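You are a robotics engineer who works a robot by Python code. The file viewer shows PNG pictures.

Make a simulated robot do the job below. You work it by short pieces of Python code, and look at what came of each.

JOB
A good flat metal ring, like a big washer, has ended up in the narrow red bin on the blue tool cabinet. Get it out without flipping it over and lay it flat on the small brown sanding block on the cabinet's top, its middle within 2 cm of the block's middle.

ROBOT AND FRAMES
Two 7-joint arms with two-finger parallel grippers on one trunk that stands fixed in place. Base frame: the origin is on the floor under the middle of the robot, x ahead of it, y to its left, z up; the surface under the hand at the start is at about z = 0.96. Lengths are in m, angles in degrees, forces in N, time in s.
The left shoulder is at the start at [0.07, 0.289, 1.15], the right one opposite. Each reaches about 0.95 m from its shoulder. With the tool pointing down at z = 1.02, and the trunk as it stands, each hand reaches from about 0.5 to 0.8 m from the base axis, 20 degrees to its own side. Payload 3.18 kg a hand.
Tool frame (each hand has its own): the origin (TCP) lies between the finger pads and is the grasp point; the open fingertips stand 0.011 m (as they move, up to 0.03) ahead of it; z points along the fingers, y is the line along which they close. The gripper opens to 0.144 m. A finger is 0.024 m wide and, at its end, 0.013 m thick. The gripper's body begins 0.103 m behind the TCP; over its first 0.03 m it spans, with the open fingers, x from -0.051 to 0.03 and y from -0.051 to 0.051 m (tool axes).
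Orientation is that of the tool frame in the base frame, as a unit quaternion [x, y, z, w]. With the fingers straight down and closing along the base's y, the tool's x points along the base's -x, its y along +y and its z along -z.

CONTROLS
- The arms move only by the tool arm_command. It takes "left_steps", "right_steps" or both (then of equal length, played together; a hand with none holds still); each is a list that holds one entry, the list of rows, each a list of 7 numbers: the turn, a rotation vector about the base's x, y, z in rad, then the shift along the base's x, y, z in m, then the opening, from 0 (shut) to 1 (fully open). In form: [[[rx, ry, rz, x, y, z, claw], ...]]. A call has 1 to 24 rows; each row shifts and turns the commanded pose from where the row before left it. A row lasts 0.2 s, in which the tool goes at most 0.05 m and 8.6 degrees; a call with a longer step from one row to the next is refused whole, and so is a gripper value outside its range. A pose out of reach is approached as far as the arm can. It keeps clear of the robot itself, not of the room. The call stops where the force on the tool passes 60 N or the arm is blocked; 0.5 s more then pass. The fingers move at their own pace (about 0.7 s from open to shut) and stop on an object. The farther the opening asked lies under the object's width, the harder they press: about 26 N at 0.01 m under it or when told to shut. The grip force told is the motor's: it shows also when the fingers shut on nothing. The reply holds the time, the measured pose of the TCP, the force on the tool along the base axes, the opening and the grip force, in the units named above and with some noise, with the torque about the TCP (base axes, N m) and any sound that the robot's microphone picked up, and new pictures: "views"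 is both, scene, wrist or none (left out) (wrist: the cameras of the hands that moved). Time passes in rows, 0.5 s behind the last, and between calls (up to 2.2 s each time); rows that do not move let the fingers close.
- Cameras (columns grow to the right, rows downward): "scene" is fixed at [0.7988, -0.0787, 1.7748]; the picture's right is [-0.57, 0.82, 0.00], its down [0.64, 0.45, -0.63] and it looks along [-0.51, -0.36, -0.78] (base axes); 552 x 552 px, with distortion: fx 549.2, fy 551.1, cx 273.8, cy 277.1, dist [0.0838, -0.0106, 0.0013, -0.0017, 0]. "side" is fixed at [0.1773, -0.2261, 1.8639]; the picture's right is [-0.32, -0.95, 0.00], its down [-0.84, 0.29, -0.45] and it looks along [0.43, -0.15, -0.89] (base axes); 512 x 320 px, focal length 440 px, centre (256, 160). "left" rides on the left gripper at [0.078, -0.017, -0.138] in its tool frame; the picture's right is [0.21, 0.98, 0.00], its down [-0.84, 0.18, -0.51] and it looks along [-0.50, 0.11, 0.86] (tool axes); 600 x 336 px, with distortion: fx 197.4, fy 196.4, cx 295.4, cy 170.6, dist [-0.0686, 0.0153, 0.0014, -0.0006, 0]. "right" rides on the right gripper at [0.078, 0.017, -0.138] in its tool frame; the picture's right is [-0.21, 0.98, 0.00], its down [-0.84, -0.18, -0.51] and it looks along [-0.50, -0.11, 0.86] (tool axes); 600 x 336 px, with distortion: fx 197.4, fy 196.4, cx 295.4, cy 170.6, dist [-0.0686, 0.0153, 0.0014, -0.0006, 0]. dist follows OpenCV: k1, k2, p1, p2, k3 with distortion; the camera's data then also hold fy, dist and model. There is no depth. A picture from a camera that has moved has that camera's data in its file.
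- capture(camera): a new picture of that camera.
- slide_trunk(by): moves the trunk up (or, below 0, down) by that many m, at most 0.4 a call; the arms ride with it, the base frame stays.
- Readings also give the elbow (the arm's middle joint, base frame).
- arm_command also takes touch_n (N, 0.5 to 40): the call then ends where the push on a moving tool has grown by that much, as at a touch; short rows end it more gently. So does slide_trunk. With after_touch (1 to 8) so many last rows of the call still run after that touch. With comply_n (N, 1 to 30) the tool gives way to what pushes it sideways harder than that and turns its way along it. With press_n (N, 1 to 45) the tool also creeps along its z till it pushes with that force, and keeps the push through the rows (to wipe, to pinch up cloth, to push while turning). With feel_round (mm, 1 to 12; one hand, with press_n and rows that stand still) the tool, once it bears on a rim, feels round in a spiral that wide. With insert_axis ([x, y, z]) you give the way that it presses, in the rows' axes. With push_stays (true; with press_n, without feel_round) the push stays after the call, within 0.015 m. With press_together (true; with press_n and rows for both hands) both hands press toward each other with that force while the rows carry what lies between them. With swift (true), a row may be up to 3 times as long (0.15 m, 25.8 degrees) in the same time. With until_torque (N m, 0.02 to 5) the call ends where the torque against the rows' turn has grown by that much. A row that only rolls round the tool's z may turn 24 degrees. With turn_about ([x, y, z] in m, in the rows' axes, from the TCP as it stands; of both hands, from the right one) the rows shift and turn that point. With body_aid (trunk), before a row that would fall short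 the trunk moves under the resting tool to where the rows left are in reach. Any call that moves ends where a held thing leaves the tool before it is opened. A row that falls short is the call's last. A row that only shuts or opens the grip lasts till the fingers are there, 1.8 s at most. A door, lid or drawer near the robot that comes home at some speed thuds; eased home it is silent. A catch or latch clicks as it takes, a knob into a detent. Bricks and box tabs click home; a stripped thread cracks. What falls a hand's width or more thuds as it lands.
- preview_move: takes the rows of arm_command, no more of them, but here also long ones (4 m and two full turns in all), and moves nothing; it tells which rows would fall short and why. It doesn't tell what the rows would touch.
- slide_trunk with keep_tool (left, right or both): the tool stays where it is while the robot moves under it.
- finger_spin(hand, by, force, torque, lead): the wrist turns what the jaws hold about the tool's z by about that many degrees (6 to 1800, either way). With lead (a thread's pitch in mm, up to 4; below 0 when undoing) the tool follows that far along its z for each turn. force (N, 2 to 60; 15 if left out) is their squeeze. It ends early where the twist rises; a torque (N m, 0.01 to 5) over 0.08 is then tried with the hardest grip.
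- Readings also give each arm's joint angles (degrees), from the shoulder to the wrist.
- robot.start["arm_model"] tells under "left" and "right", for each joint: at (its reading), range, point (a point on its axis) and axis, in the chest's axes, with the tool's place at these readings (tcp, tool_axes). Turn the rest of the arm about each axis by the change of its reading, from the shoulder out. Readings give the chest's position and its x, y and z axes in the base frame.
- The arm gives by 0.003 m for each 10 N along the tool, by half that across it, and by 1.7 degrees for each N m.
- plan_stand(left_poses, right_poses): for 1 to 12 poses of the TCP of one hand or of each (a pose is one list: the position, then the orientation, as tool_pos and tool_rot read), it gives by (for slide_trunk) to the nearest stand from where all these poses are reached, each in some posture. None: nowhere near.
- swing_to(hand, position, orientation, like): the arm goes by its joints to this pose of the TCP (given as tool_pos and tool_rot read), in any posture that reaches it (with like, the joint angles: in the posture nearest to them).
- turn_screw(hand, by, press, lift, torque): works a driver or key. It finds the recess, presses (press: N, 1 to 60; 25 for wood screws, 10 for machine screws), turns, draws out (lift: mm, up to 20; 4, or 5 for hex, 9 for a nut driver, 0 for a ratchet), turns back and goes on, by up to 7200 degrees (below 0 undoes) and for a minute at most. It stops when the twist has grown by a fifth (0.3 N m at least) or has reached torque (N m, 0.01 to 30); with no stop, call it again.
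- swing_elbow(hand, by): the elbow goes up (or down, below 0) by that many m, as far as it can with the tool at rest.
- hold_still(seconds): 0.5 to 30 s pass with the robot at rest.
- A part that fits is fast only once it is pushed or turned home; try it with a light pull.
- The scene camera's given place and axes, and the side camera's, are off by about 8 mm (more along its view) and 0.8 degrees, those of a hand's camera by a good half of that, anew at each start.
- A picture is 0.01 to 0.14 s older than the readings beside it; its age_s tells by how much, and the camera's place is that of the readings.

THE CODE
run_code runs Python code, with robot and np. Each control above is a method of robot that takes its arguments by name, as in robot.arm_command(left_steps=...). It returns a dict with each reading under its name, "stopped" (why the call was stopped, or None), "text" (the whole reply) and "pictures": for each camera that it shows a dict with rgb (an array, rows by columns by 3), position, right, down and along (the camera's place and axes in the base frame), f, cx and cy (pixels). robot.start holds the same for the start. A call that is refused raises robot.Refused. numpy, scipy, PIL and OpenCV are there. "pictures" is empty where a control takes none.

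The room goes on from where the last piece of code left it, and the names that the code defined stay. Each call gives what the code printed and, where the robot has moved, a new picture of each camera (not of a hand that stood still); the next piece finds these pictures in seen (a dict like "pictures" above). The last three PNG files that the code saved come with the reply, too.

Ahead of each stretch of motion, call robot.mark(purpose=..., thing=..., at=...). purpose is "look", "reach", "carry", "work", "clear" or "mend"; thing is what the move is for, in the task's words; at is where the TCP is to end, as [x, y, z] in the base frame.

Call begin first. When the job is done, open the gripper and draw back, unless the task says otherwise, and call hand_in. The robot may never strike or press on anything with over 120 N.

Request:
begin()

```text
The code runs in /workdir/runs/start0.
t: 0.0
left_tool_pos: [0.4176, -0.0362, 1.1811]
left_tool_rot: [-0.001, 1.0, -0.001, 0.0]
left_wrist_force: [-0.4, 0.0, -0.8]
left_moment: [-0.01, 0.03, 0.03]
left_grip_width: 0.1442
left_grip_force: 0.1
left_joint angles: [133.9, 5.3, -89.0, 86.5, -92.0, 118.4, -136.2]
left_elbow: [0.3563, 0.2911, 1.3765]
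right_tool_pos: [0.4368, -0.5529, 1.2369]
right_tool_rot: [0.001, 1.0, -0.001, 0.0]
right_wrist_force: [0.3, 0.1, -0.3]
right_moment: [0.0, -0.03, -0.01]
right_grip_width: 0.1438
right_grip_force: 0.1
right_joint angles: [-3.2, 122.6, 30.9, 83.7, -114.5, 143.5, 134.8]
right_elbow: [0.1275, -0.5842, 1.3539]
trunk travel left (down, up): [-0.232, 0.138]
chest position: [0.0513, -0.0001, 1.1516]
chest axes: [[0.9952, 0.0, -0.0976], [0.0, 1.0, 0.0], [0.0976, 0.0, 0.9952]]
at 0 s; pictures: scene, right, left, side
```

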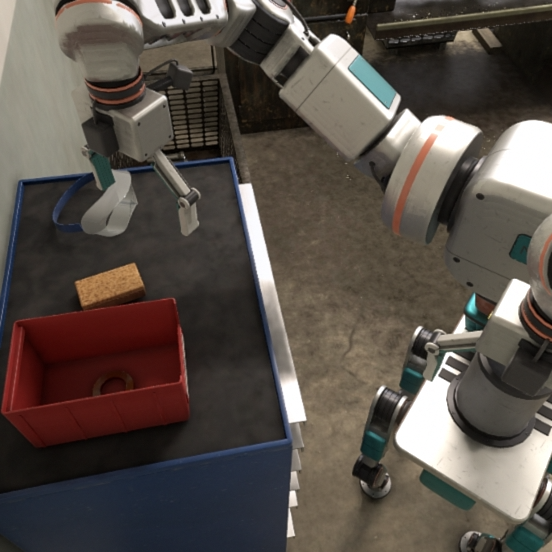

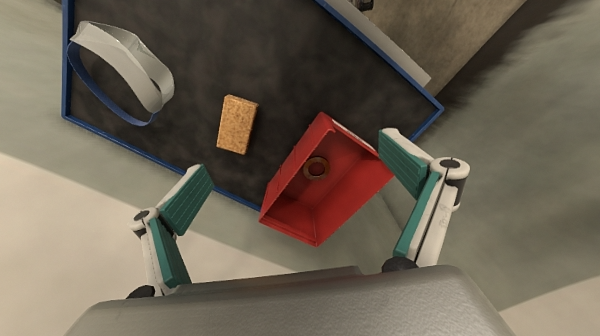

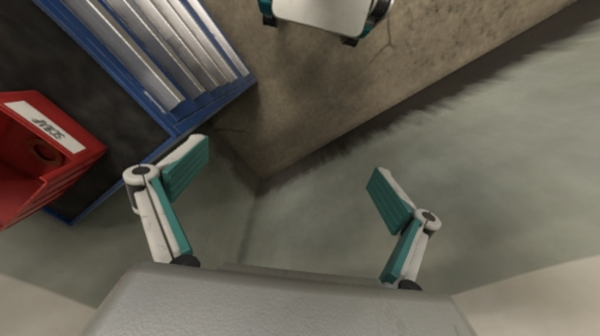

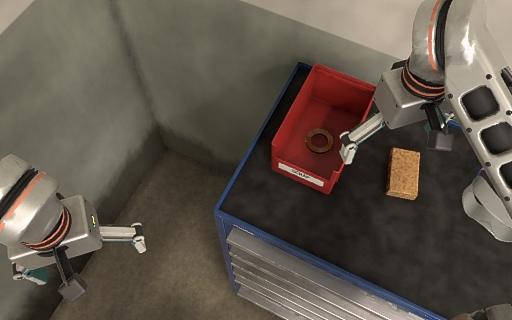

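```python
from PIL import Image
import cv2
S=robot.start
print(S.keys())
P=S['pictures']
for k,v in P.items():
    print(k,{a:(b if a!='rgb' else b.shape) for a,b in v.items()})
def crop(pic,box,sc,name):
    im=Image.fromarray(pic['rgb']).crop(box)
    im=im.resize((im.width*sc,im.height*sc),Image.BICUBIC); im.save(name)
crop(P['scene'],(0,240,220,460),5,'a.png')
crop(P['side'],(250,50,450,220),5,'b.png')
crop(P['right'],(200,80,420,260),5,'c.png')
print(S['arm_model'])
```

```text
dict_keys(['stopped', 'text', 't', 'left_tool_pos', 'left_tool_rot', 'left_wrist_force', 'left_moment', 'left_grip_width', 'left_grip_force', 'left_joint angles', 'left_elbow', 'right_tool_pos', 'right_tool_rot', 'right_wrist_force', 'right_moment', 'right_grip_width', 'right_grip_force', 'right_joint angles', 'right_elbow', 'trunk travel left (down, up)', 'chest position', 'chest axes', 'pictures', 'arm_model'])
scene {'position': array([ 0.7988, -0.0787,  1.7748]), 'right': array([-0.5733,  0.8194,  0.    ]), 'down': array([ 0.6384,  0.4466, -0.6269]), 'along': array([-0.5137, -0.3594, -0.7791]), 'f': 549.2, 'cx': 273.8, 'cy': 277.1, 'fy': 551.1, 'dist': array([ 0.0838, -0.0106,  0.0013, -0.0017,  0.    ]), 'model': 'radial', 'age_s': 0.044, 'rgb': (552, 552, 3)}
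right {'position': array([ 0.359 , -0.536 ,  1.3753]), 'right': array([2.105e-01, 9.775e-01, 3.000e-04]), 'down': array([ 0.8426, -0.1816,  0.5071]), 'along': array([ 0.4958, -0.1065, -0.8619]), 'f': 197.4, 'cx': 295.4, 'cy': 170.6, 'fy': 196.4, 'dist': array([-0.0686,  0.0153,  0.0014, -0.0006,  0.    ]), 'model': 'radial', 'age_s': 0.042, 'rgb': (336, 600, 3)}
left {'position': array([ 0.3397, -0.0538,  1.3208]), 'right': array([-0.2111,  0.9775, -0.0014]), 'down': array([0.8421, 0.1825, 0.5075]), 'along': array([ 0.4963,  0.1059, -0.8616]), 'f': 197.4, 'cx': 295.4, 'cy': 170.6, 'fy': 196.4, 'dist': array([-0.0686,  0.0153,  0.0014, -0.0006,  0.    ]), 'model': 'radial', 'age_s': 0.021, 'rgb': (336, 600, 3)}
side {'position': array([ 0.1773, -0.2261,  1.8639]), 'right': array([-0.3218, -0.9468,  0.    ]), 'down': array([-0.8446,  0.2871, -0.4519]), 'along': array([ 0.4279, -0.1454, -0.8921]), 'f': 439.6, 'cx': 256.0, 'cy': 160.0, 'age_s': 0.037, 'rgb': (320, 512, 3)}
{'left': {'at': [133.9, 5.3, -88.99, 86.55, -92.03, 118.44, -136.17], 'range': [[-66.0, 170.0], [-23.0, 147.0], [-147.0, 147.0], [2.0, 144.0], [-164.0, 164.0], [-164.0, 164.0], [-172.0, 172.0]], 'point': [[0.02, 0.2156, 0.0], [0.02, 0.2886, 0.0], [0.0984, 0.2986, 0.0754], [0.2829, 0.291, 0.2537], [0.3156, 0.1896, 0.2879], [0.3379, -0.0362, 0.3149], [0.3433, -0.0363, 0.2601]], 'axis': [[0.0, -1.0, 0.0], [-0.6934, 0.0, 0.7205], [-0.7174, -0.0923, -0.6905], [0.6945, -0.0176, -0.7193], [-0.0974, 0.9882, -0.1182], [0.5469, 0.6265, 0.5554], [-0.0976, 0.0013, 0.9952]], 'slides': [False, False, False, False, False, False, False], 'tcp': [0.3624, -0.0366, 0.0651], 'tool_axes': [[-0.9952, -0.0019, -0.0976], [-0.0018, 1.0, -0.0015], [0.0976, -0.0013, -0.9952]]}, 'right': {'at': [-3.19, 122.63, 30.91, 83.71, -114.52,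 143.53, 134.75], 'range': [[-66.0, 170.0], [-23.0, 147.0], [-147.0, 147.0], [2.0, 144.0], [-164.0, 164.0], [-164.0, 164.0], [-172.0, 172.0]], 'point': [[0.02, -0.2156, 0.0], [0.02, -0.2886, 0.0], [0.0233, -0.3806, 0.0588], [0.0585, -0.5865, 0.208], [0.1509, -0.5939, 0.2708], [0.3516, -0.5521, 0.3716], [0.357, -0.5521, 0.3168]], 'axis': [[0.0, -1.0, 0.0], [-0.9985, 0.0, 0.0556], [0.03, -0.8422, 0.5384], [-0.4728, 0.4626, 0.75], [0.8787, 0.1832, 0.4409], [0.6619, 0.6087, -0.4374], [0.0979, 0.0001, -0.9952]], 'slides': [False, False, False, False, False, False, False], 'tcp': [0.3762, -0.552, 0.1218], 'tool_axes': [[-0.9952, 0.0016, -0.0979], [0.0016, 1.0, 0.0002], [0.0979, 0.0001, -0.9952]]}}
at 0 s; pictures: a.png, b.png, c.png
```

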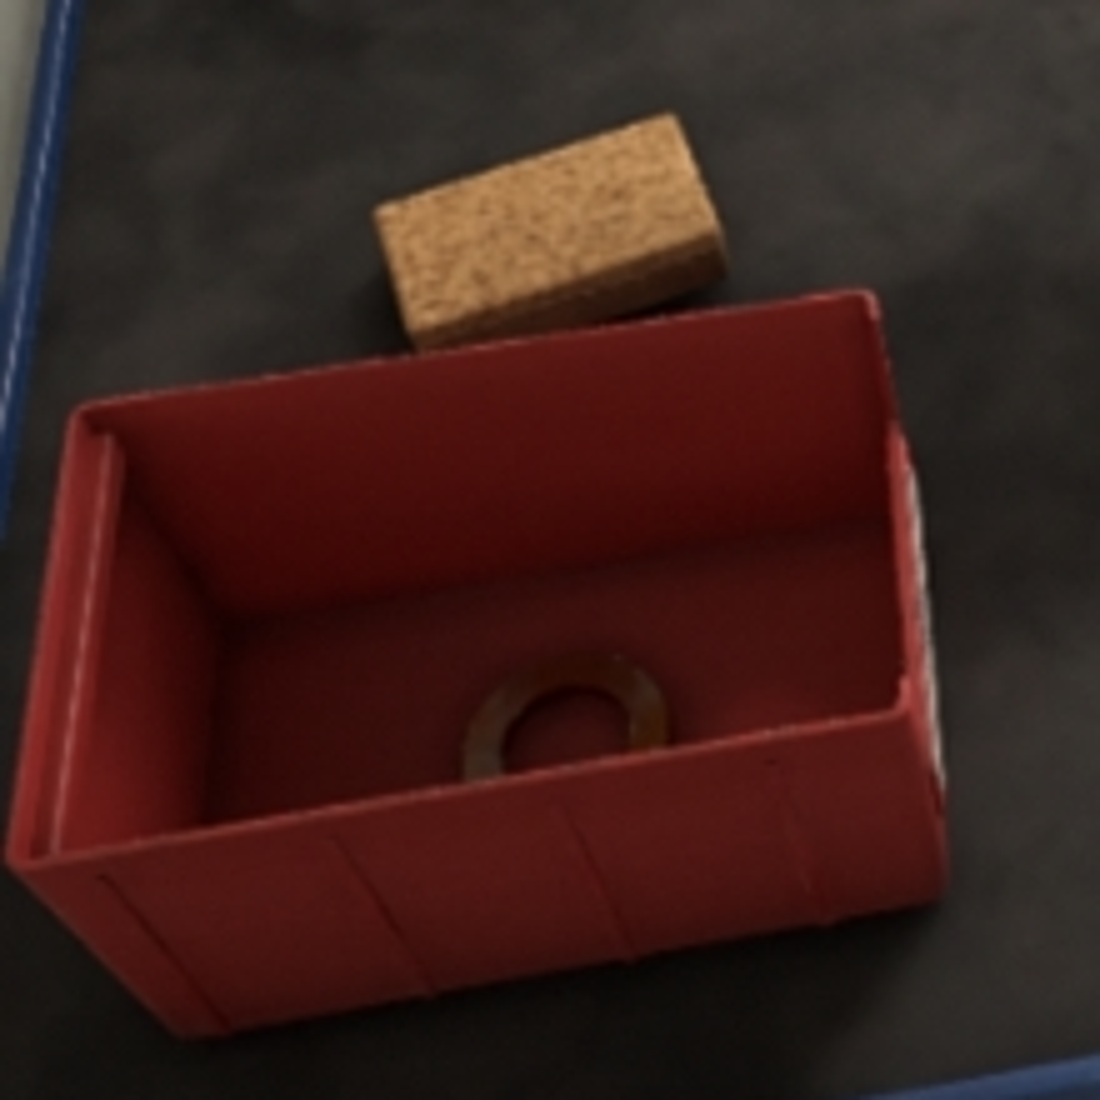

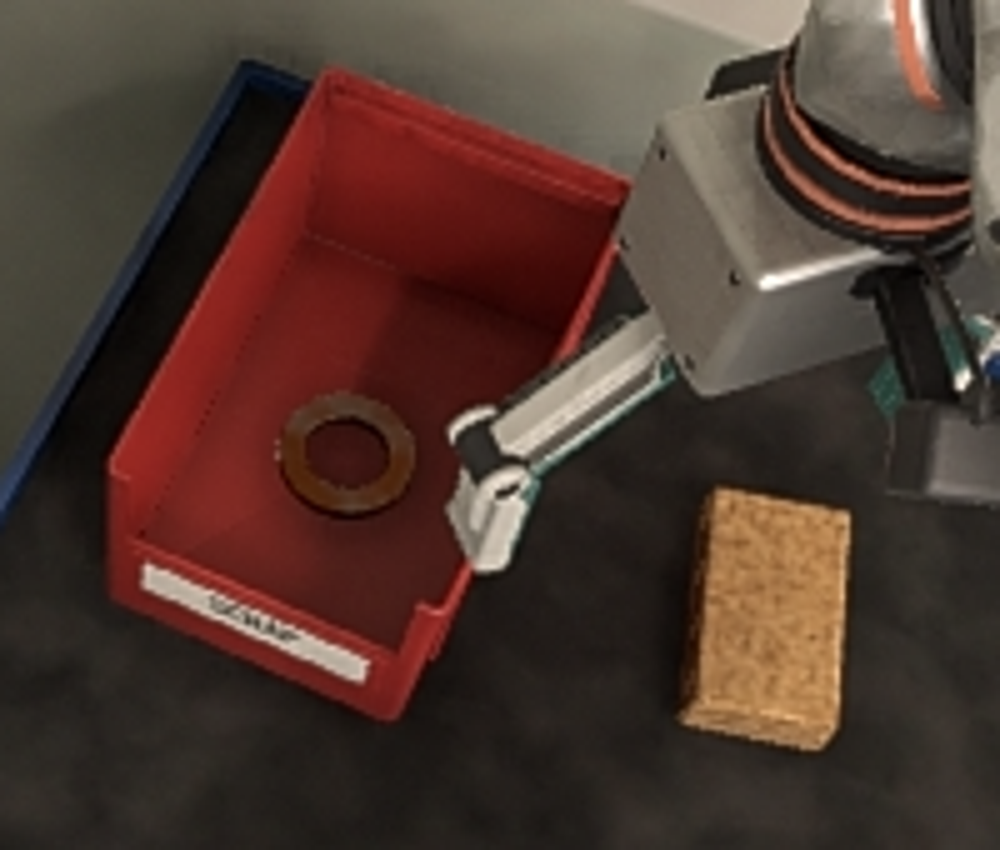

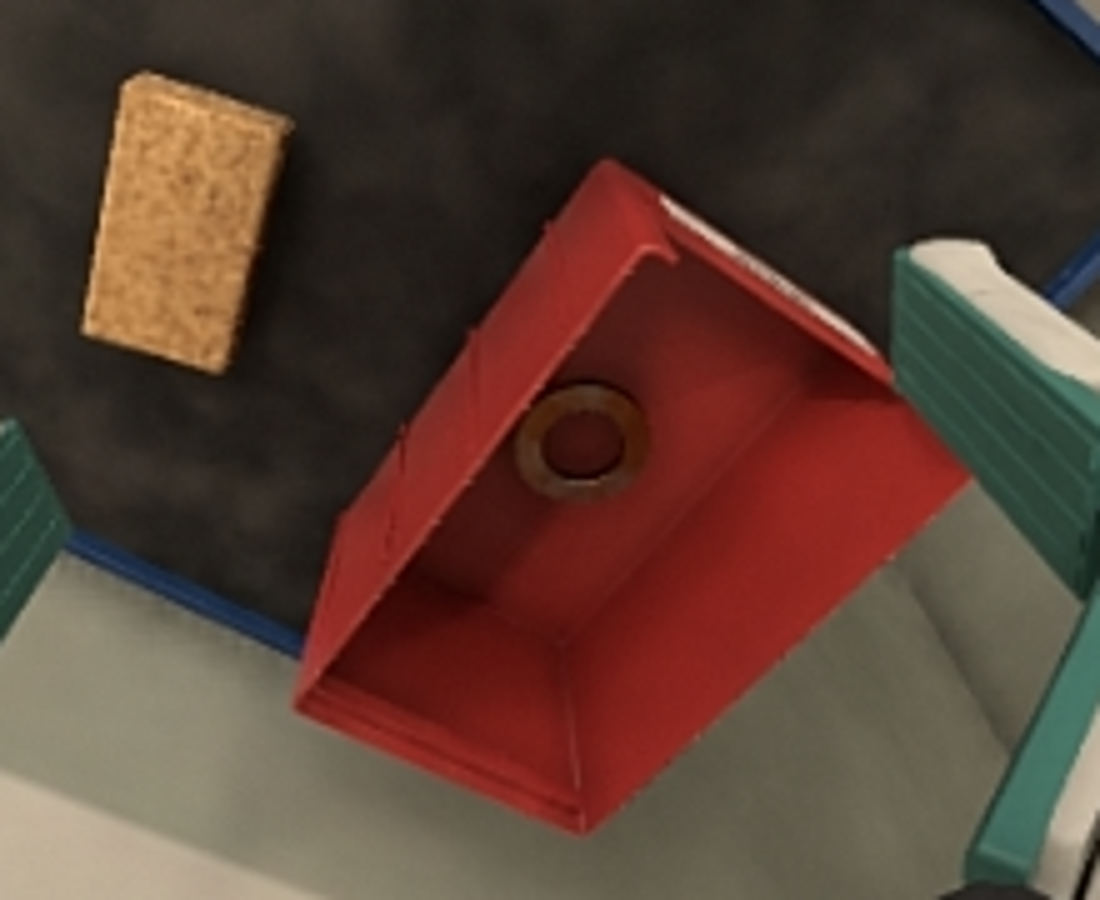

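```python
def Kd(p):
    K=np.array([[p['f'],0,p['cx']],[0,p.get('fy',p['f']),p['cy']],[0,0,1.]])
    return K,np.array(p.get('dist',np.zeros(5)),float)
def Rm(p): return np.array([p['right'],p['down'],p['along']],float)
def ray(p,uv):
    K,d=Kd(p)
    n=cv2.undistortPointsIter(np.array([[uv]],float),K,d,None,None,(3,100,1e-9))[0,0]
    v=Rm(p).T@np.array([n[0],n[1],1.]); return np.array(p['position']),v/np.linalg.norm(v)
def proj(p,X):
    K,d=Kd(p); X=np.atleast_2d(X)
    c=(X-p['position'])@Rm(p).T
    return cv2.projectPoints(c,np.zeros(3),np.zeros(3),K,d)[0][:,0]
def onz(p,uv,z):
    o,v=ray(p,uv); return o+v*(z-o[2])/v[2]
def tri(obs):
    A=np.zeros((3,3));b=np.zeros(3)
    for p,uv in obs:
        o,v=ray(p,uv);M=np.eye(3)-np.outer(v,v);A+=M;b+=M@o
    X=np.linalg.solve(A,b)
    return X,[np.round(proj(p,X)[0]-uv,1) for p,uv in obs]
np.set_printoptions(precision=4,suppress=True)
sc=lambda x,y:(P['scene'],(x/5-.5,240+y/5-.5))
si=lambda x,y:(P['side'],(250+x/5-.5,50+y/5-.5))
ri=lambda x,y:(P['right'],(200+x/5-.5,80+y/5-.5))
pts={'A':[sc(75,408),si(632,182),ri(295,708)],
'B':[sc(8,862),si(328,66),ri(585,835)],
'C':[sc(873,292),si(447,612),ri(645,245)],
'D':[sc(908,710),si(108,463)],
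'botC':[si(395,720),ri(608,158)],
'botD':[sc(945,900),si(110,598)],
'ring':[sc(566,738),si(346,452),ri(583,442)],
'blk1':[sc(375,210),si(850,512),ri(82,333)],
'blk2':[sc(675,113),si(840,722),ri(122,88)],
'blk3':[sc(722,225),si(695,700),ri(280,135)],
'blk4':[sc(412,335),si(714,488),ri(222,374)],
'cab_fl':[(P['scene'],(290,441)),(P['side'],(216,209)),(P['right'],(443,108)),(P['left'],(175,135))],
'cab_bl':[(P['side'],(299,62)),(P['left'],(70,224))],
'cab_br':[(P['scene'],(19,181)),(P['right'],(62,118))],
}
for k,o in pts.items(): print(k,*tri(o))
```

```text
A [ 0.6346 -0.6662  1.0814] [array([-0.4,  1.5]), array([3.8, 1.1]), array([3.2, 1.2])]
B [ 0.7382 -0.5634  1.0804] [array([-1.3,  1.9]), array([2.7, 0.9]), array([2.1, 0.6])]
C [ 0.4685 -0.5023  1.0826] [array([-1.3,  1. ]), array([2.7, 2.3]), array([3.1, 2. ])]
D [ 0.5737 -0.392   1.0957] [array([-0.5, -0.3]), array([-0.3,  0.3])]
botC [ 0.4765 -0.5024  0.9509] [array([1.4, 2.5]), array([1.1, 2.9])]
botD [ 0.5738 -0.3976  0.9679] [array([-0.2, -0.1]), array([-0.1,  0.1])]
ring [ 0.6028 -0.5326  0.967 ] [array([-0.5,  1.6]), array([2.9, 2.1]), array([2.1, 1.8])]
blk1 [ 0.4932 -0.7329  0.9848] [array([0.2, 0.1]), array([3.9, 1.4]), array([3.8, 2. ])]
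blk2 [ 0.4009 -0.6743  0.9917] [array([-0.4, -0.7]), array([3.5, 2. ]), array([4.4, 2.8])]
blk3 [ 0.4305 -0.6221  0.9905] [array([-0. ,  0.3]), array([4. , 1.7]), array([3.9, 2.5])]
blk4 [ 0.5249 -0.6809  0.9834] [array([-0.1,  0.7]), array([3.8, 1.4]), array([3.3, 1.6])]
cab_fl [ 0.5137 -0.2511  0.9701] [array([-1.6, -0.6]), array([0.7, 3.4]), array([0.7, 2.6]), array([0.5, 0.6])]
cab_bl [ 0.8379 -0.5691  0.9669] [array([0.5, 0.6]), array([0.3, 0.7])]
cab_br [ 0.3521 -1.0759  0.9505] [array([-1. , -1.5]), array([ 2.2, -0.4])]
at 0 s; pictures: none, as the robot has not moved
```

```python
from scipy.optimize import least_squares
from scipy.spatial.transform import Rotation as R, Slerp
names=['scene','side','right','left']
def adj(p,d):
    q=dict(p); r=R.from_rotvec(d[3:])
    q['position']=np.array(p['position'])+d[:3]
    for a in('right','down','along'): q[a]=r.apply(p[a])
    return q
idn={id(P[n]):n for n in names}
keys=list(pts)
X0=np.array([tri(pts[k])[0] for k in keys])
def res(x):
    C={n:adj(P[n],x[6*i:6*i+6]) for i,n in enumerate(names)}
    X=x[24:].reshape(-1,3); r=[]
    for k,Xk in zip(keys,X):
        for p,uv in pts[k]: r+=list((proj(C[idn[id(p)]],Xk)[0]-uv)/0.7)
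    for i,n in enumerate(names):
        s=1 if i<2 else .55
        r+=list(x[6*i:6*i+3]/(0.006*s))+list(x[6*i+3:6*i+6]/(np.radians(.6)*s))
    return np.array(r)
sol=least_squares(res,np.r_[np.zeros(24),X0.ravel()])
print(sol.cost); print(sol.x[:24].reshape(4,6))
XX=dict(zip(keys,sol.x[24:].reshape(-1,3)))
for k in XX: print(k,XX[k])
C={n:adj(P[n],sol.x[6*i:6*i+6]) for i,n in enumerate(names)}
for a,b in[('A','C'),('B','D'),('B','A'),('D','C'),('blk1','blk2'),('blk4','blk3'),('blk3','blk2')]:
    d=XX[a]-XX[b]; print(a,b,np.linalg.norm(d),np.degrees(np.arctan2(d[1],d[0])))
print('ring dia',np.linalg.norm(onz(C['side'],si(277,452)[1],.967)-onz(C['side'],si(416,452)[1],.967)))
def Rdown(yaw): return R.from_euler('z',yaw,degrees=True)*R.from_quat([0,1,0,0])
p0=np.array(S['right_tool_pos']); q0=R.from_quat(S['right_tool_rot'])
rv=(Rdown(45)*q0.inv()).as_rotvec()
print(robot.preview_move(right_steps=[[list(rv)+list(np.array([.603,-.532,1.14])-p0)+[.6],[0,0,0,0,0,-.152,.6],[0,0,0,0,0,.152,.4],[0,0,0,-.14,-.145,0,.4],[0,0,0,0,0,-.125,.4]]])['text'])
crop(P['scene'],(50,40,230,250),5,'a.png')
crop(P['side'],(0,170,170,310),6,'b.png')
crop(P['right'],(100,100,500,336),3,'c.png')
```

```text
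8.886890137706457
[[-0.0002 -0.0048 -0.0049  0.0003  0.0061  0.0027]
 [-0.0067  0.0029  0.009  -0.0067  0.0058 -0.0003]
 [ 0.0023  0.0021 -0.0016  0.002  -0.0048  0.0024]
 [-0.0002 -0.0015  0.0003 -0.0012  0.0007 -0.0031]]
A [ 0.6314 -0.6664  1.0846]
B [ 0.7334 -0.563   1.0847]
C [ 0.4659 -0.5038  1.086 ]
D [ 0.5694 -0.3976  1.09  ]
botC [ 0.4685 -0.5021  0.9694]
botD [ 0.5685 -0.404   0.9606]
ring [ 0.5988 -0.5333  0.9726]
blk1 [ 0.4912 -0.7356  0.9849]
blk2 [ 0.3985 -0.678   0.9898]
blk3 [ 0.4282 -0.6244  0.9916]
blk4 [ 0.5224 -0.6821  0.9858]
cab_fl [ 0.5105 -0.2532  0.9732]
cab_bl [ 0.8351 -0.575   0.9655]
cab_br [ 0.3572 -1.0632  0.9596]
A C 0.23204503990562664 -44.48303184928084
B D 0.23301329057009584 -45.2504515824805
B A 0.1451938375765645 45.39698042291548
D C 0.1483683423631223 45.74426900094496
blk1 blk2 0.10919165627442012 -31.82432463818688
blk4 blk3 0.1106511753700012 -31.514468911326038
blk3 blk2 0.061344648630479795 61.05361157735766
ring dia 0.0657979937959871
every row is in reach
at 0 s; pictures: scene, side, a.png, b.png, c.png
```

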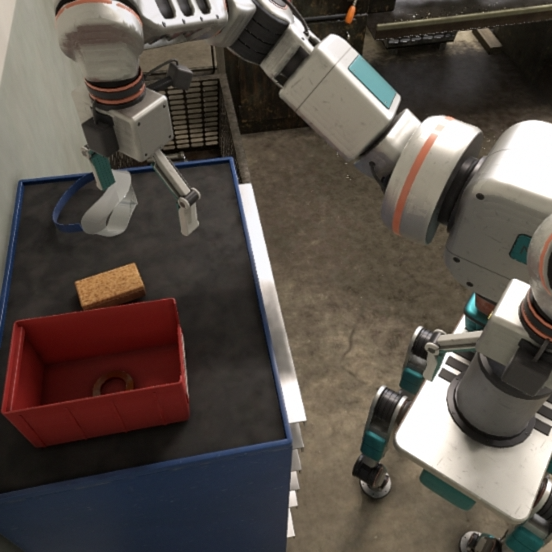

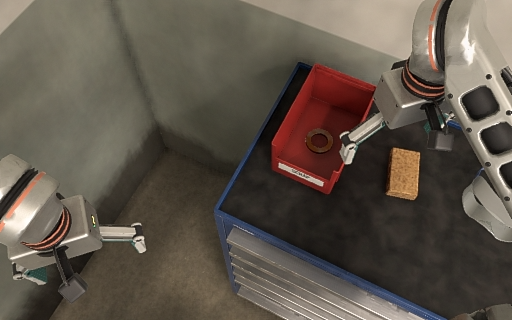

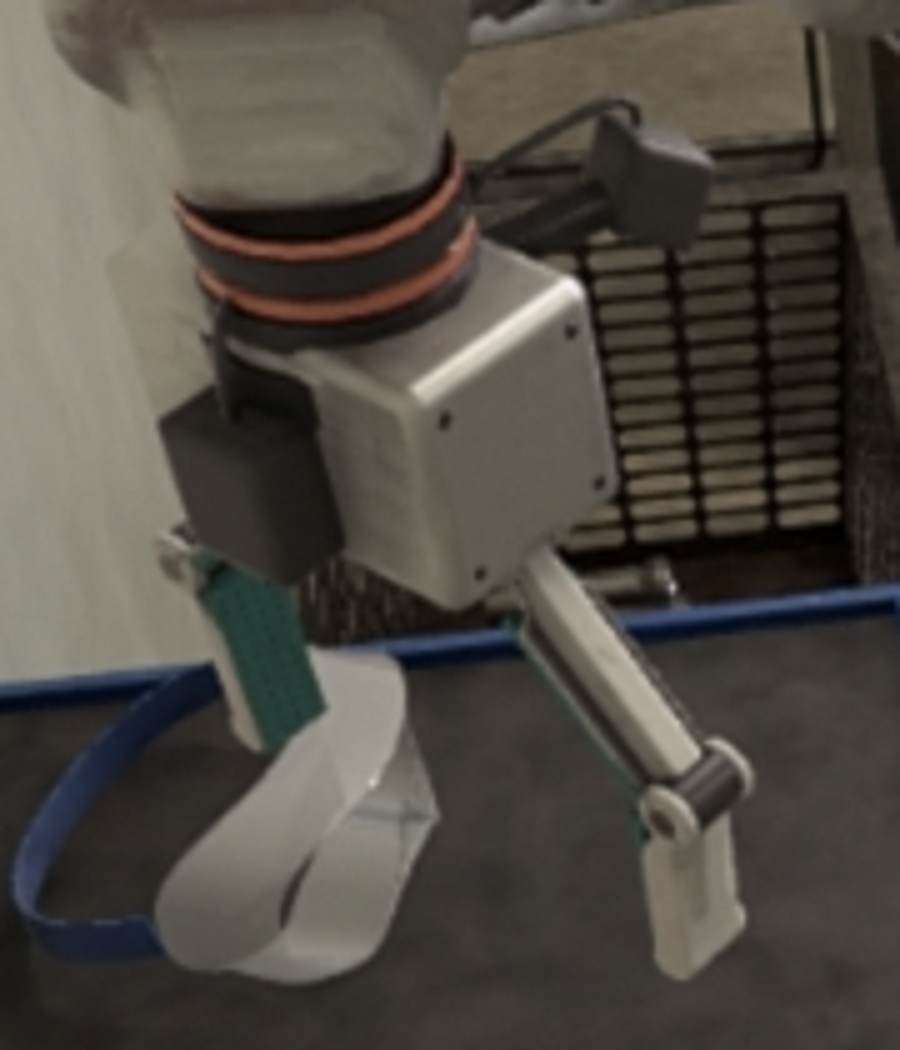

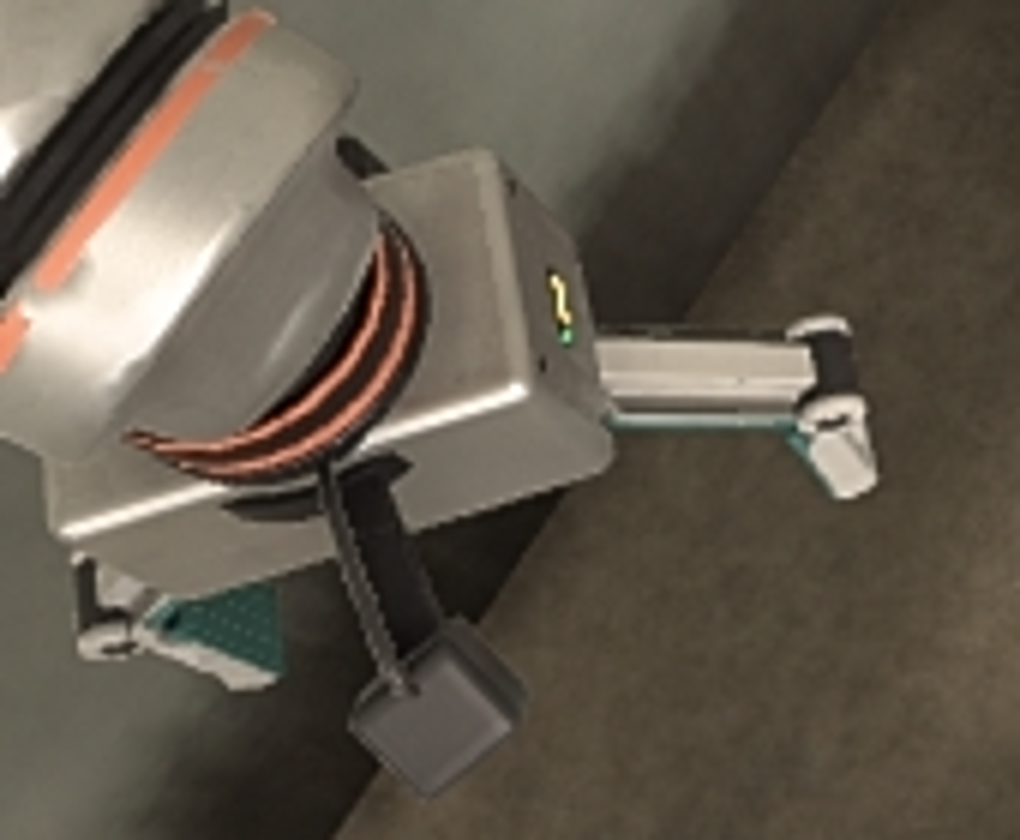

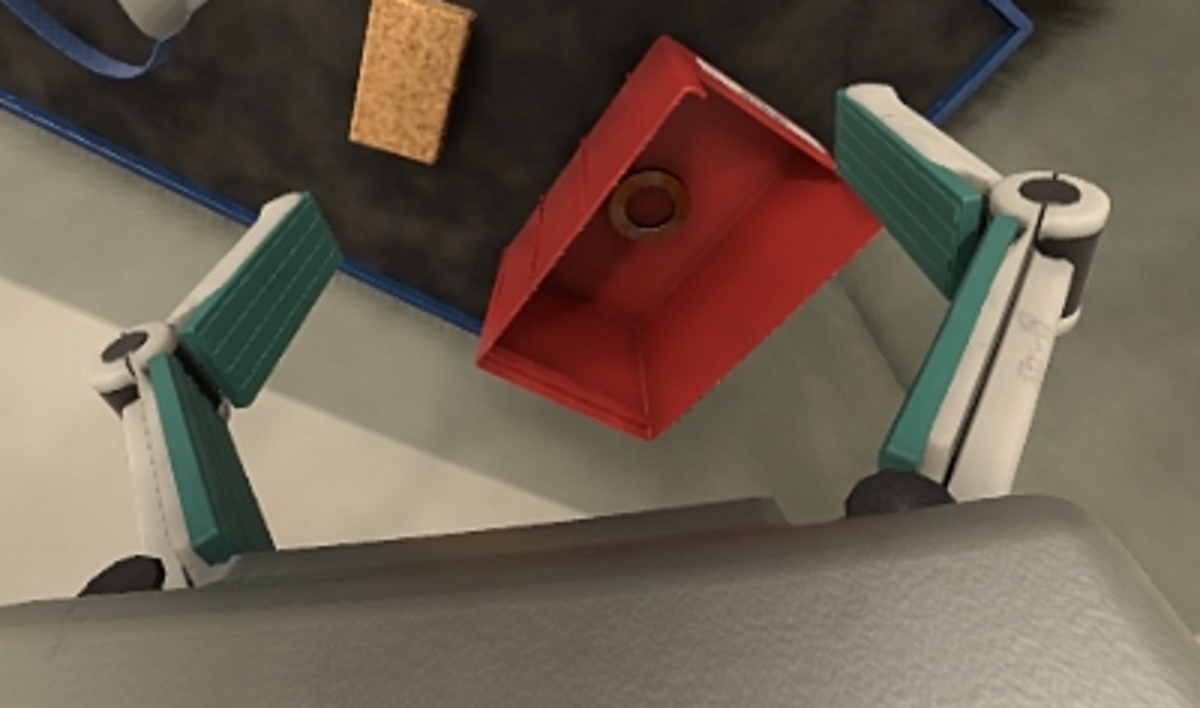

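```python
def ease(n):
    t=np.linspace(0,1,n+1); return t*t*(3-2*t)
def rows_from(ps,rots,claws):
    out=[]
    for i in range(1,len(ps)):
        out.append([float(v) for v in list((rots[i]*rots[i-1].inv()).as_rotvec())+list(ps[i]-ps[i-1])+[claws[i]]])
    return out
def bez(cp,s):
    cp=[np.array(c,float) for c in cp]
    while len(cp)>1: cp=[(1-s)*a+s*b for a,b in zip(cp[:-1],cp[1:])]
    return cp[0]
def show(r):
    print('stopped',r['stopped']); print('\n'.join(l for l in r['text'].split('\n') if not l.startswith('left')))
p1=np.array([.599,-.533,1.125])
s=ease(10)
ps=[bez([p0,[p1[0],p1[1],1.21],p1],u) for u in s]
rots=[R.from_rotvec(rv*u)*q0 for u in s]
cl=[1+(0.61-1)*u for u in s]
rows=rows_from(ps,rots,cl)
print(max(np.linalg.norm(r[3:6]) for r in rows),max(np.degrees(np.linalg.norm(r[:3])) for r in rows))
robot.mark(purpose='reach',thing='flat metal ring',at=list(map(float,p1)))
r1=robot.arm_command(right_steps=[rows]); show(r1)
```

```text
0.03394446261747863 6.676979959242018
stopped None
t: 2.5
right_tool_pos: [0.5994, -0.5328, 1.1245]
right_tool_rot: [-0.384, 0.924, 0.002, -0.001]
right_wrist_force: [0.2, 0.0, 0.3]
right_moment: [0.0, 0.0, 0.0]
right_grip_width: 0.0887
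right_grip_force: 0.1
right_joint angles: [-37.7, 132.5, 43.9, 64.7, -99.8, 118.1, 101.3]
right_elbow: [0.2645, -0.5424, 1.3273]
right joints allow a turn about the tool's z of: [70.0, -270.0]
trunk travel left (down, up): [-0.232, 0.138]
chest position: [0.0496, -0.0006, 1.152]
chest axes: [[0.9954, 0.0, -0.096], [0.0, 1.0, 0.0], [0.096, 0.0, 0.9954]]
at 2 s; pictures: scene, right, side
```

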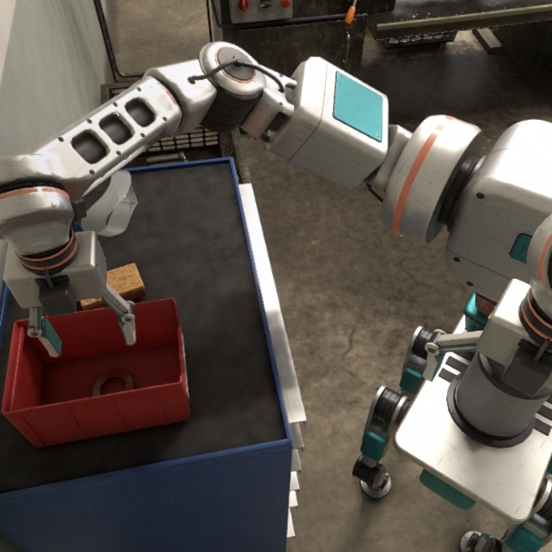

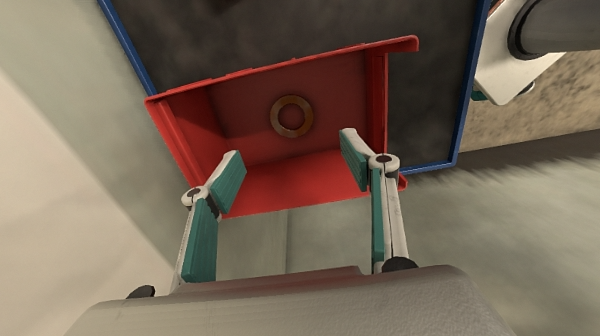

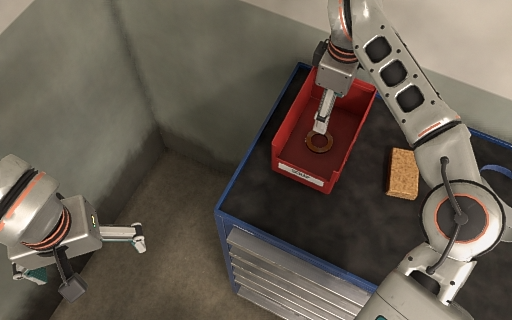

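```python
P1=dict(seen)
print({a:b for a,b in P1['right'].items() if a!='rgb'})
crop(P1['right'],(210,80,380,200),7,'a.png')
crop(P1['scene'],(0,280,160,410),7,'b.png')
crop(P1['right'],(130,20,430,230),4,'c.png')
```

```text
{'position': array([ 0.5329, -0.5756,  1.2632]), 'right': array([-0.5437,  0.8393,  0.0021]), 'down': array([0.7246, 0.4681, 0.5058]), 'along': array([ 0.4236,  0.2765, -0.8627]), 'f': 197.4, 'cx': 295.4, 'cy': 170.6, 'fy': 196.4, 'dist': array([-0.0686,  0.0153,  0.0014, -0.0006,  0.    ]), 'model': 'radial', 'age_s': 0.045}
at 2 s; pictures: a.png, b.png, c.png
```

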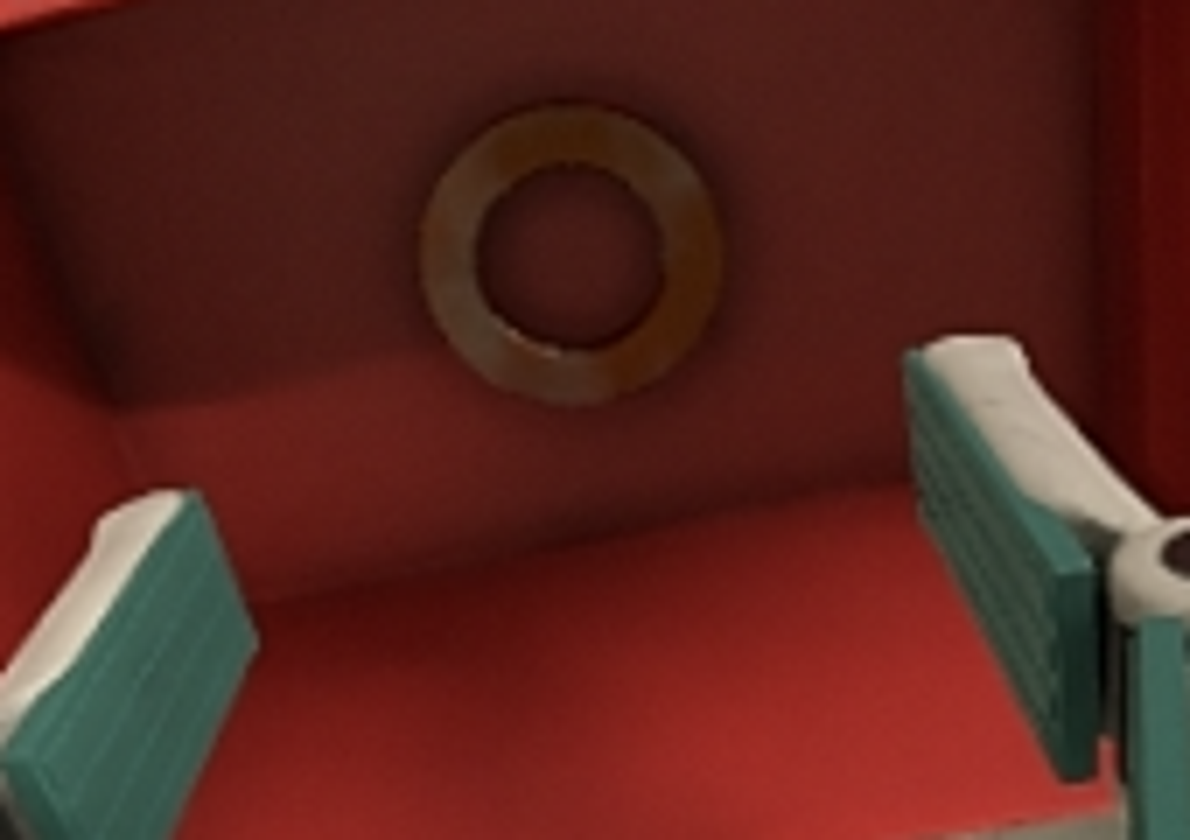

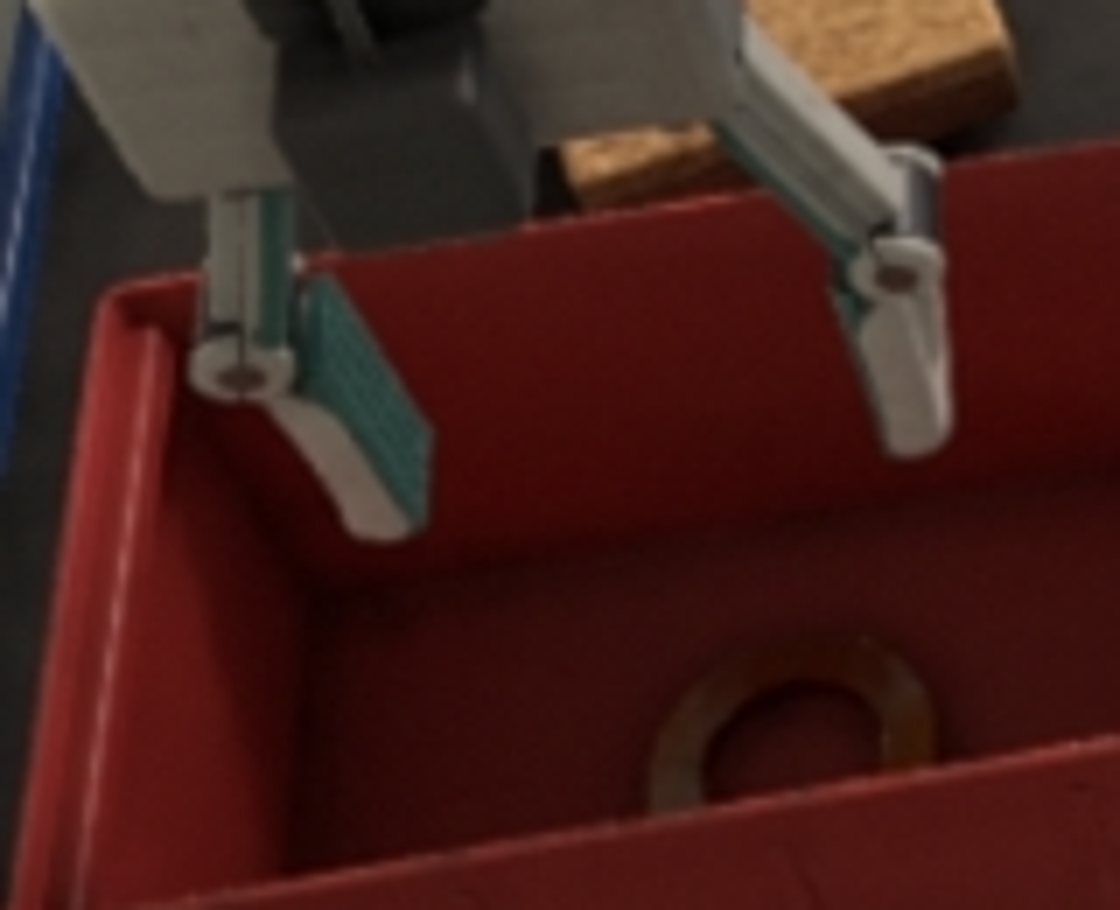

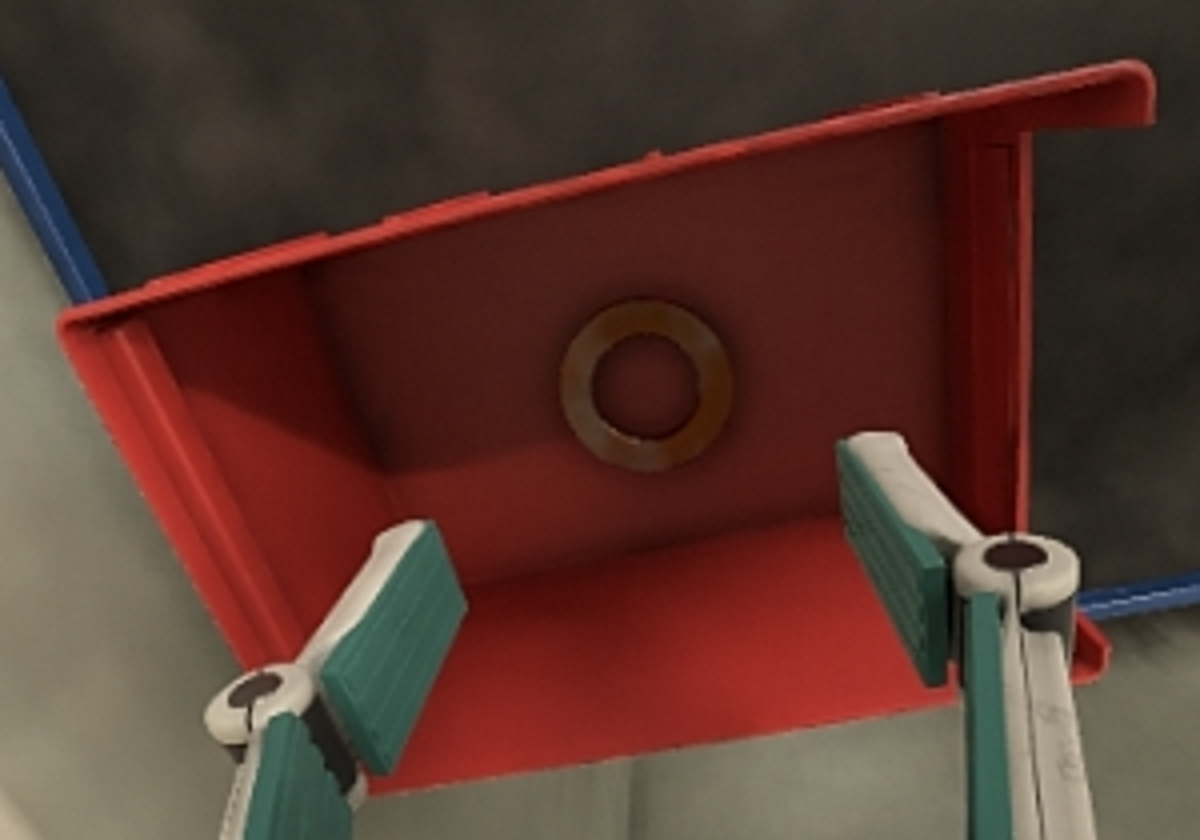

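```python
def tp(r): return np.array(r['right_tool_pos']),R.from_quat(r['right_tool_rot'])
def adjc(p,d):
    # offset in the camera's own axes
    M=Rm(p).T
    return adj(p,np.r_[M@d[:3],M@d[3:]])
cr=lambda x0,y0,s:(lambda x,y:(x0+x/s-.5,y0+y/s-.5))
a1=cr(210,80,7); b1=cr(0,280,7); c1=cr(130,20,4); c0=cr(100,100,3)
obs=[]
for k in keys:
    for p,uv in pts[k]: obs.append((k,idn[id(p)],p,uv))
obs+=[('ring','right',P1['right'],a1(571,256)),('A','right',P1['right'],c1(56,316)),('C','right',P1['right'],c1(1153,58)),('D','right',P1['right'],c1(1109,677))]
T0=tp(S);T1=tp(r1)
tips=[('right',P['right'],T0,.1438,None,c0(309,192),1,-1),('right',P['right'],T0,.1438,None,c0(343,259),-1,-1),
('right',P['right'],T0,.1438,None,c0(836,92),1,1),('right',P['right'],T0,.1438,None,c0(836,166),-1,1),
('right',P1['right'],T1,.0887,0,a1(195,490),1,-1),('right',P1['right'],T1,.0887,0,a1(259,645),-1,-1),
('right',P1['right'],T1,.0887,0,a1(905,352),1,1),('right',P1['right'],T1,.0887,0,a1(920,515),-1,1),
('scene',P1['scene'],T1,.0887,0,b1(433,432),1,-1),('scene',P1['scene'],T1,.0887,0,b1(424,527),-1,-1)]
def res2(x):
    D={n:x[6*i:6*i+6] for i,n in enumerate(names)}
    zt=x[24:27]; hw=x[27]; X=dict(zip(keys,x[28:].reshape(-1,3))); r=[]
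    for k,n,p,uv in obs: r+=list((proj(adjc(p,D[n]),X[k])[0]-uv)/(0.4 if k=='ring' else 0.8))
    for n,p,T,w,zi,uv,sx,sy in tips:
        Q=T[0]+T[1].apply([sx*hw,sy*w/2,0.011 if zi is None else zt[zi]])
        r+=list((proj(adjc(p,D[n]),Q)[0]-uv)/0.7)
    for i,n in enumerate(names):
        s=1 if i<2 else .55
        r+=list(D[n][:3]/(np.array([.005,.005,.008])*s))+list(D[n][3:]/(np.radians(.6)*s))
    r+=list((zt-.025)/.01)+[(hw-.012)/.001]
    return np.array(r)
def fit():
    global XX,DD
    sol=least_squares(res2,np.r_[np.zeros(24),[.025]*3,.012,X0.ravel()])
    print(sol.cost); print(sol.x[:24].reshape(4,6), sol.x[24:28])
    DD={n:sol.x[6*i:6*i+6] for i,n in enumerate(names)}
    XX=dict(zip(keys,sol.x[28:].reshape(-1,3)))
    for k in XX: print(k,XX[k])
    return sol
sol=fit()
cam=adjc(P1['right'],DD['right'])
for z in(.963,.968,.973):
    e=[onz(cam,a1(*u),z) for u in[(420,255),(723,255),(571,103),(571,407)]]
    print(z,np.mean(e,0),np.linalg.norm(e[0]-e[1]),np.linalg.norm(e[2]-e[3]), onz(P1['right'],a1(571,256),z))
```

```text
16.125669957355242
[[-0.0049  0.0008  0.008   0.      0.0016 -0.0041]
 [ 0.0002  0.0018 -0.0061 -0.0031  0.0049 -0.0023]
 [ 0.0032  0.0011  0.0074 -0.0051  0.0076 -0.001 ]
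 [-0.0005  0.0005  0.0004 -0.0002 -0.0011  0.002 ]] [0.0259 0.025  0.025  0.0114]
A [ 0.633  -0.665   1.0809]
B [ 0.7353 -0.5617  1.0826]
C [ 0.469  -0.5018  1.0842]
D [ 0.572  -0.3976  1.086 ]
botC [ 0.4716 -0.5007  0.9667]
botD [ 0.5712 -0.4029  0.9582]
ring [ 0.6016 -0.5315  0.9706]
blk1 [ 0.4942 -0.7331  0.9823]
blk2 [ 0.4019 -0.676   0.9868]
blk3 [ 0.4314 -0.6226  0.9888]
blk4 [ 0.5253 -0.68    0.9833]
cab_fl [ 0.5132 -0.2524  0.9708]
cab_bl [ 0.836  -0.5726  0.9651]
cab_br [ 0.3621 -1.0562  0.9584]
0.963 [ 0.6041 -0.53    0.963 ] 0.06478345982235323 0.06611202696463063 [ 0.6026 -0.5376  0.963 ]
0.968 [ 0.6029 -0.5306  0.968 ] 0.0636832267605851 0.06498923052790978 [ 0.6014 -0.5382  0.968 ]
0.973 [ 0.6017 -0.5313  0.973 ] 0.06258299369881676 0.06386643409118861 [ 0.6003 -0.5388  0.973 ]
at 2 s; pictures: none, as the robot has not moved
```

```python
p2=np.array([.602,-.531,1.010])
s=ease(7)
rows=rows_from([p1+(p2-p1)*u for u in s],[Rdown(45)]*len(s),[.61+(.55-.61)*min(1,2*u) for u in s])
robot.mark(purpose='reach',thing='flat metal ring',at=[.602,-.531,.992])
r2=robot.arm_command(right_steps=[rows]); show(r2)
P2={'right':robot.capture(camera='right')['pictures']['right']}
crop(P2['right'],(210,80,380,200),7,'a.png')
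```

```text
stopped None
t: 4.5
right_tool_pos: [0.6021, -0.5309, 1.0087]
right_tool_rot: [-0.384, 0.924, 0.001, -0.001]
right_wrist_force: [0.8, -0.1, -0.3]
right_moment: [0.01, 0.0, -0.03]
right_grip_width: 0.0809
right_grip_force: 0.0
right_joint angles: [-46.8, 126.0, 46.8, 74.6, -98.8, 103.3, 114.1]
right_elbow: [0.2696, -0.5702, 1.2747]
right joints allow a turn about the tool's z of: [60.0, -280.0]
trunk travel left (down, up): [-0.232, 0.138]
chest position: [0.0501, 0.0006, 1.1527]
chest axes: [[0.9952, 0.0, -0.0976], [0.0, 1.0, -0.0001], [0.0976, 0.0001, 0.9952]]
at 4 s; pictures: scene, right, side, a.png
```

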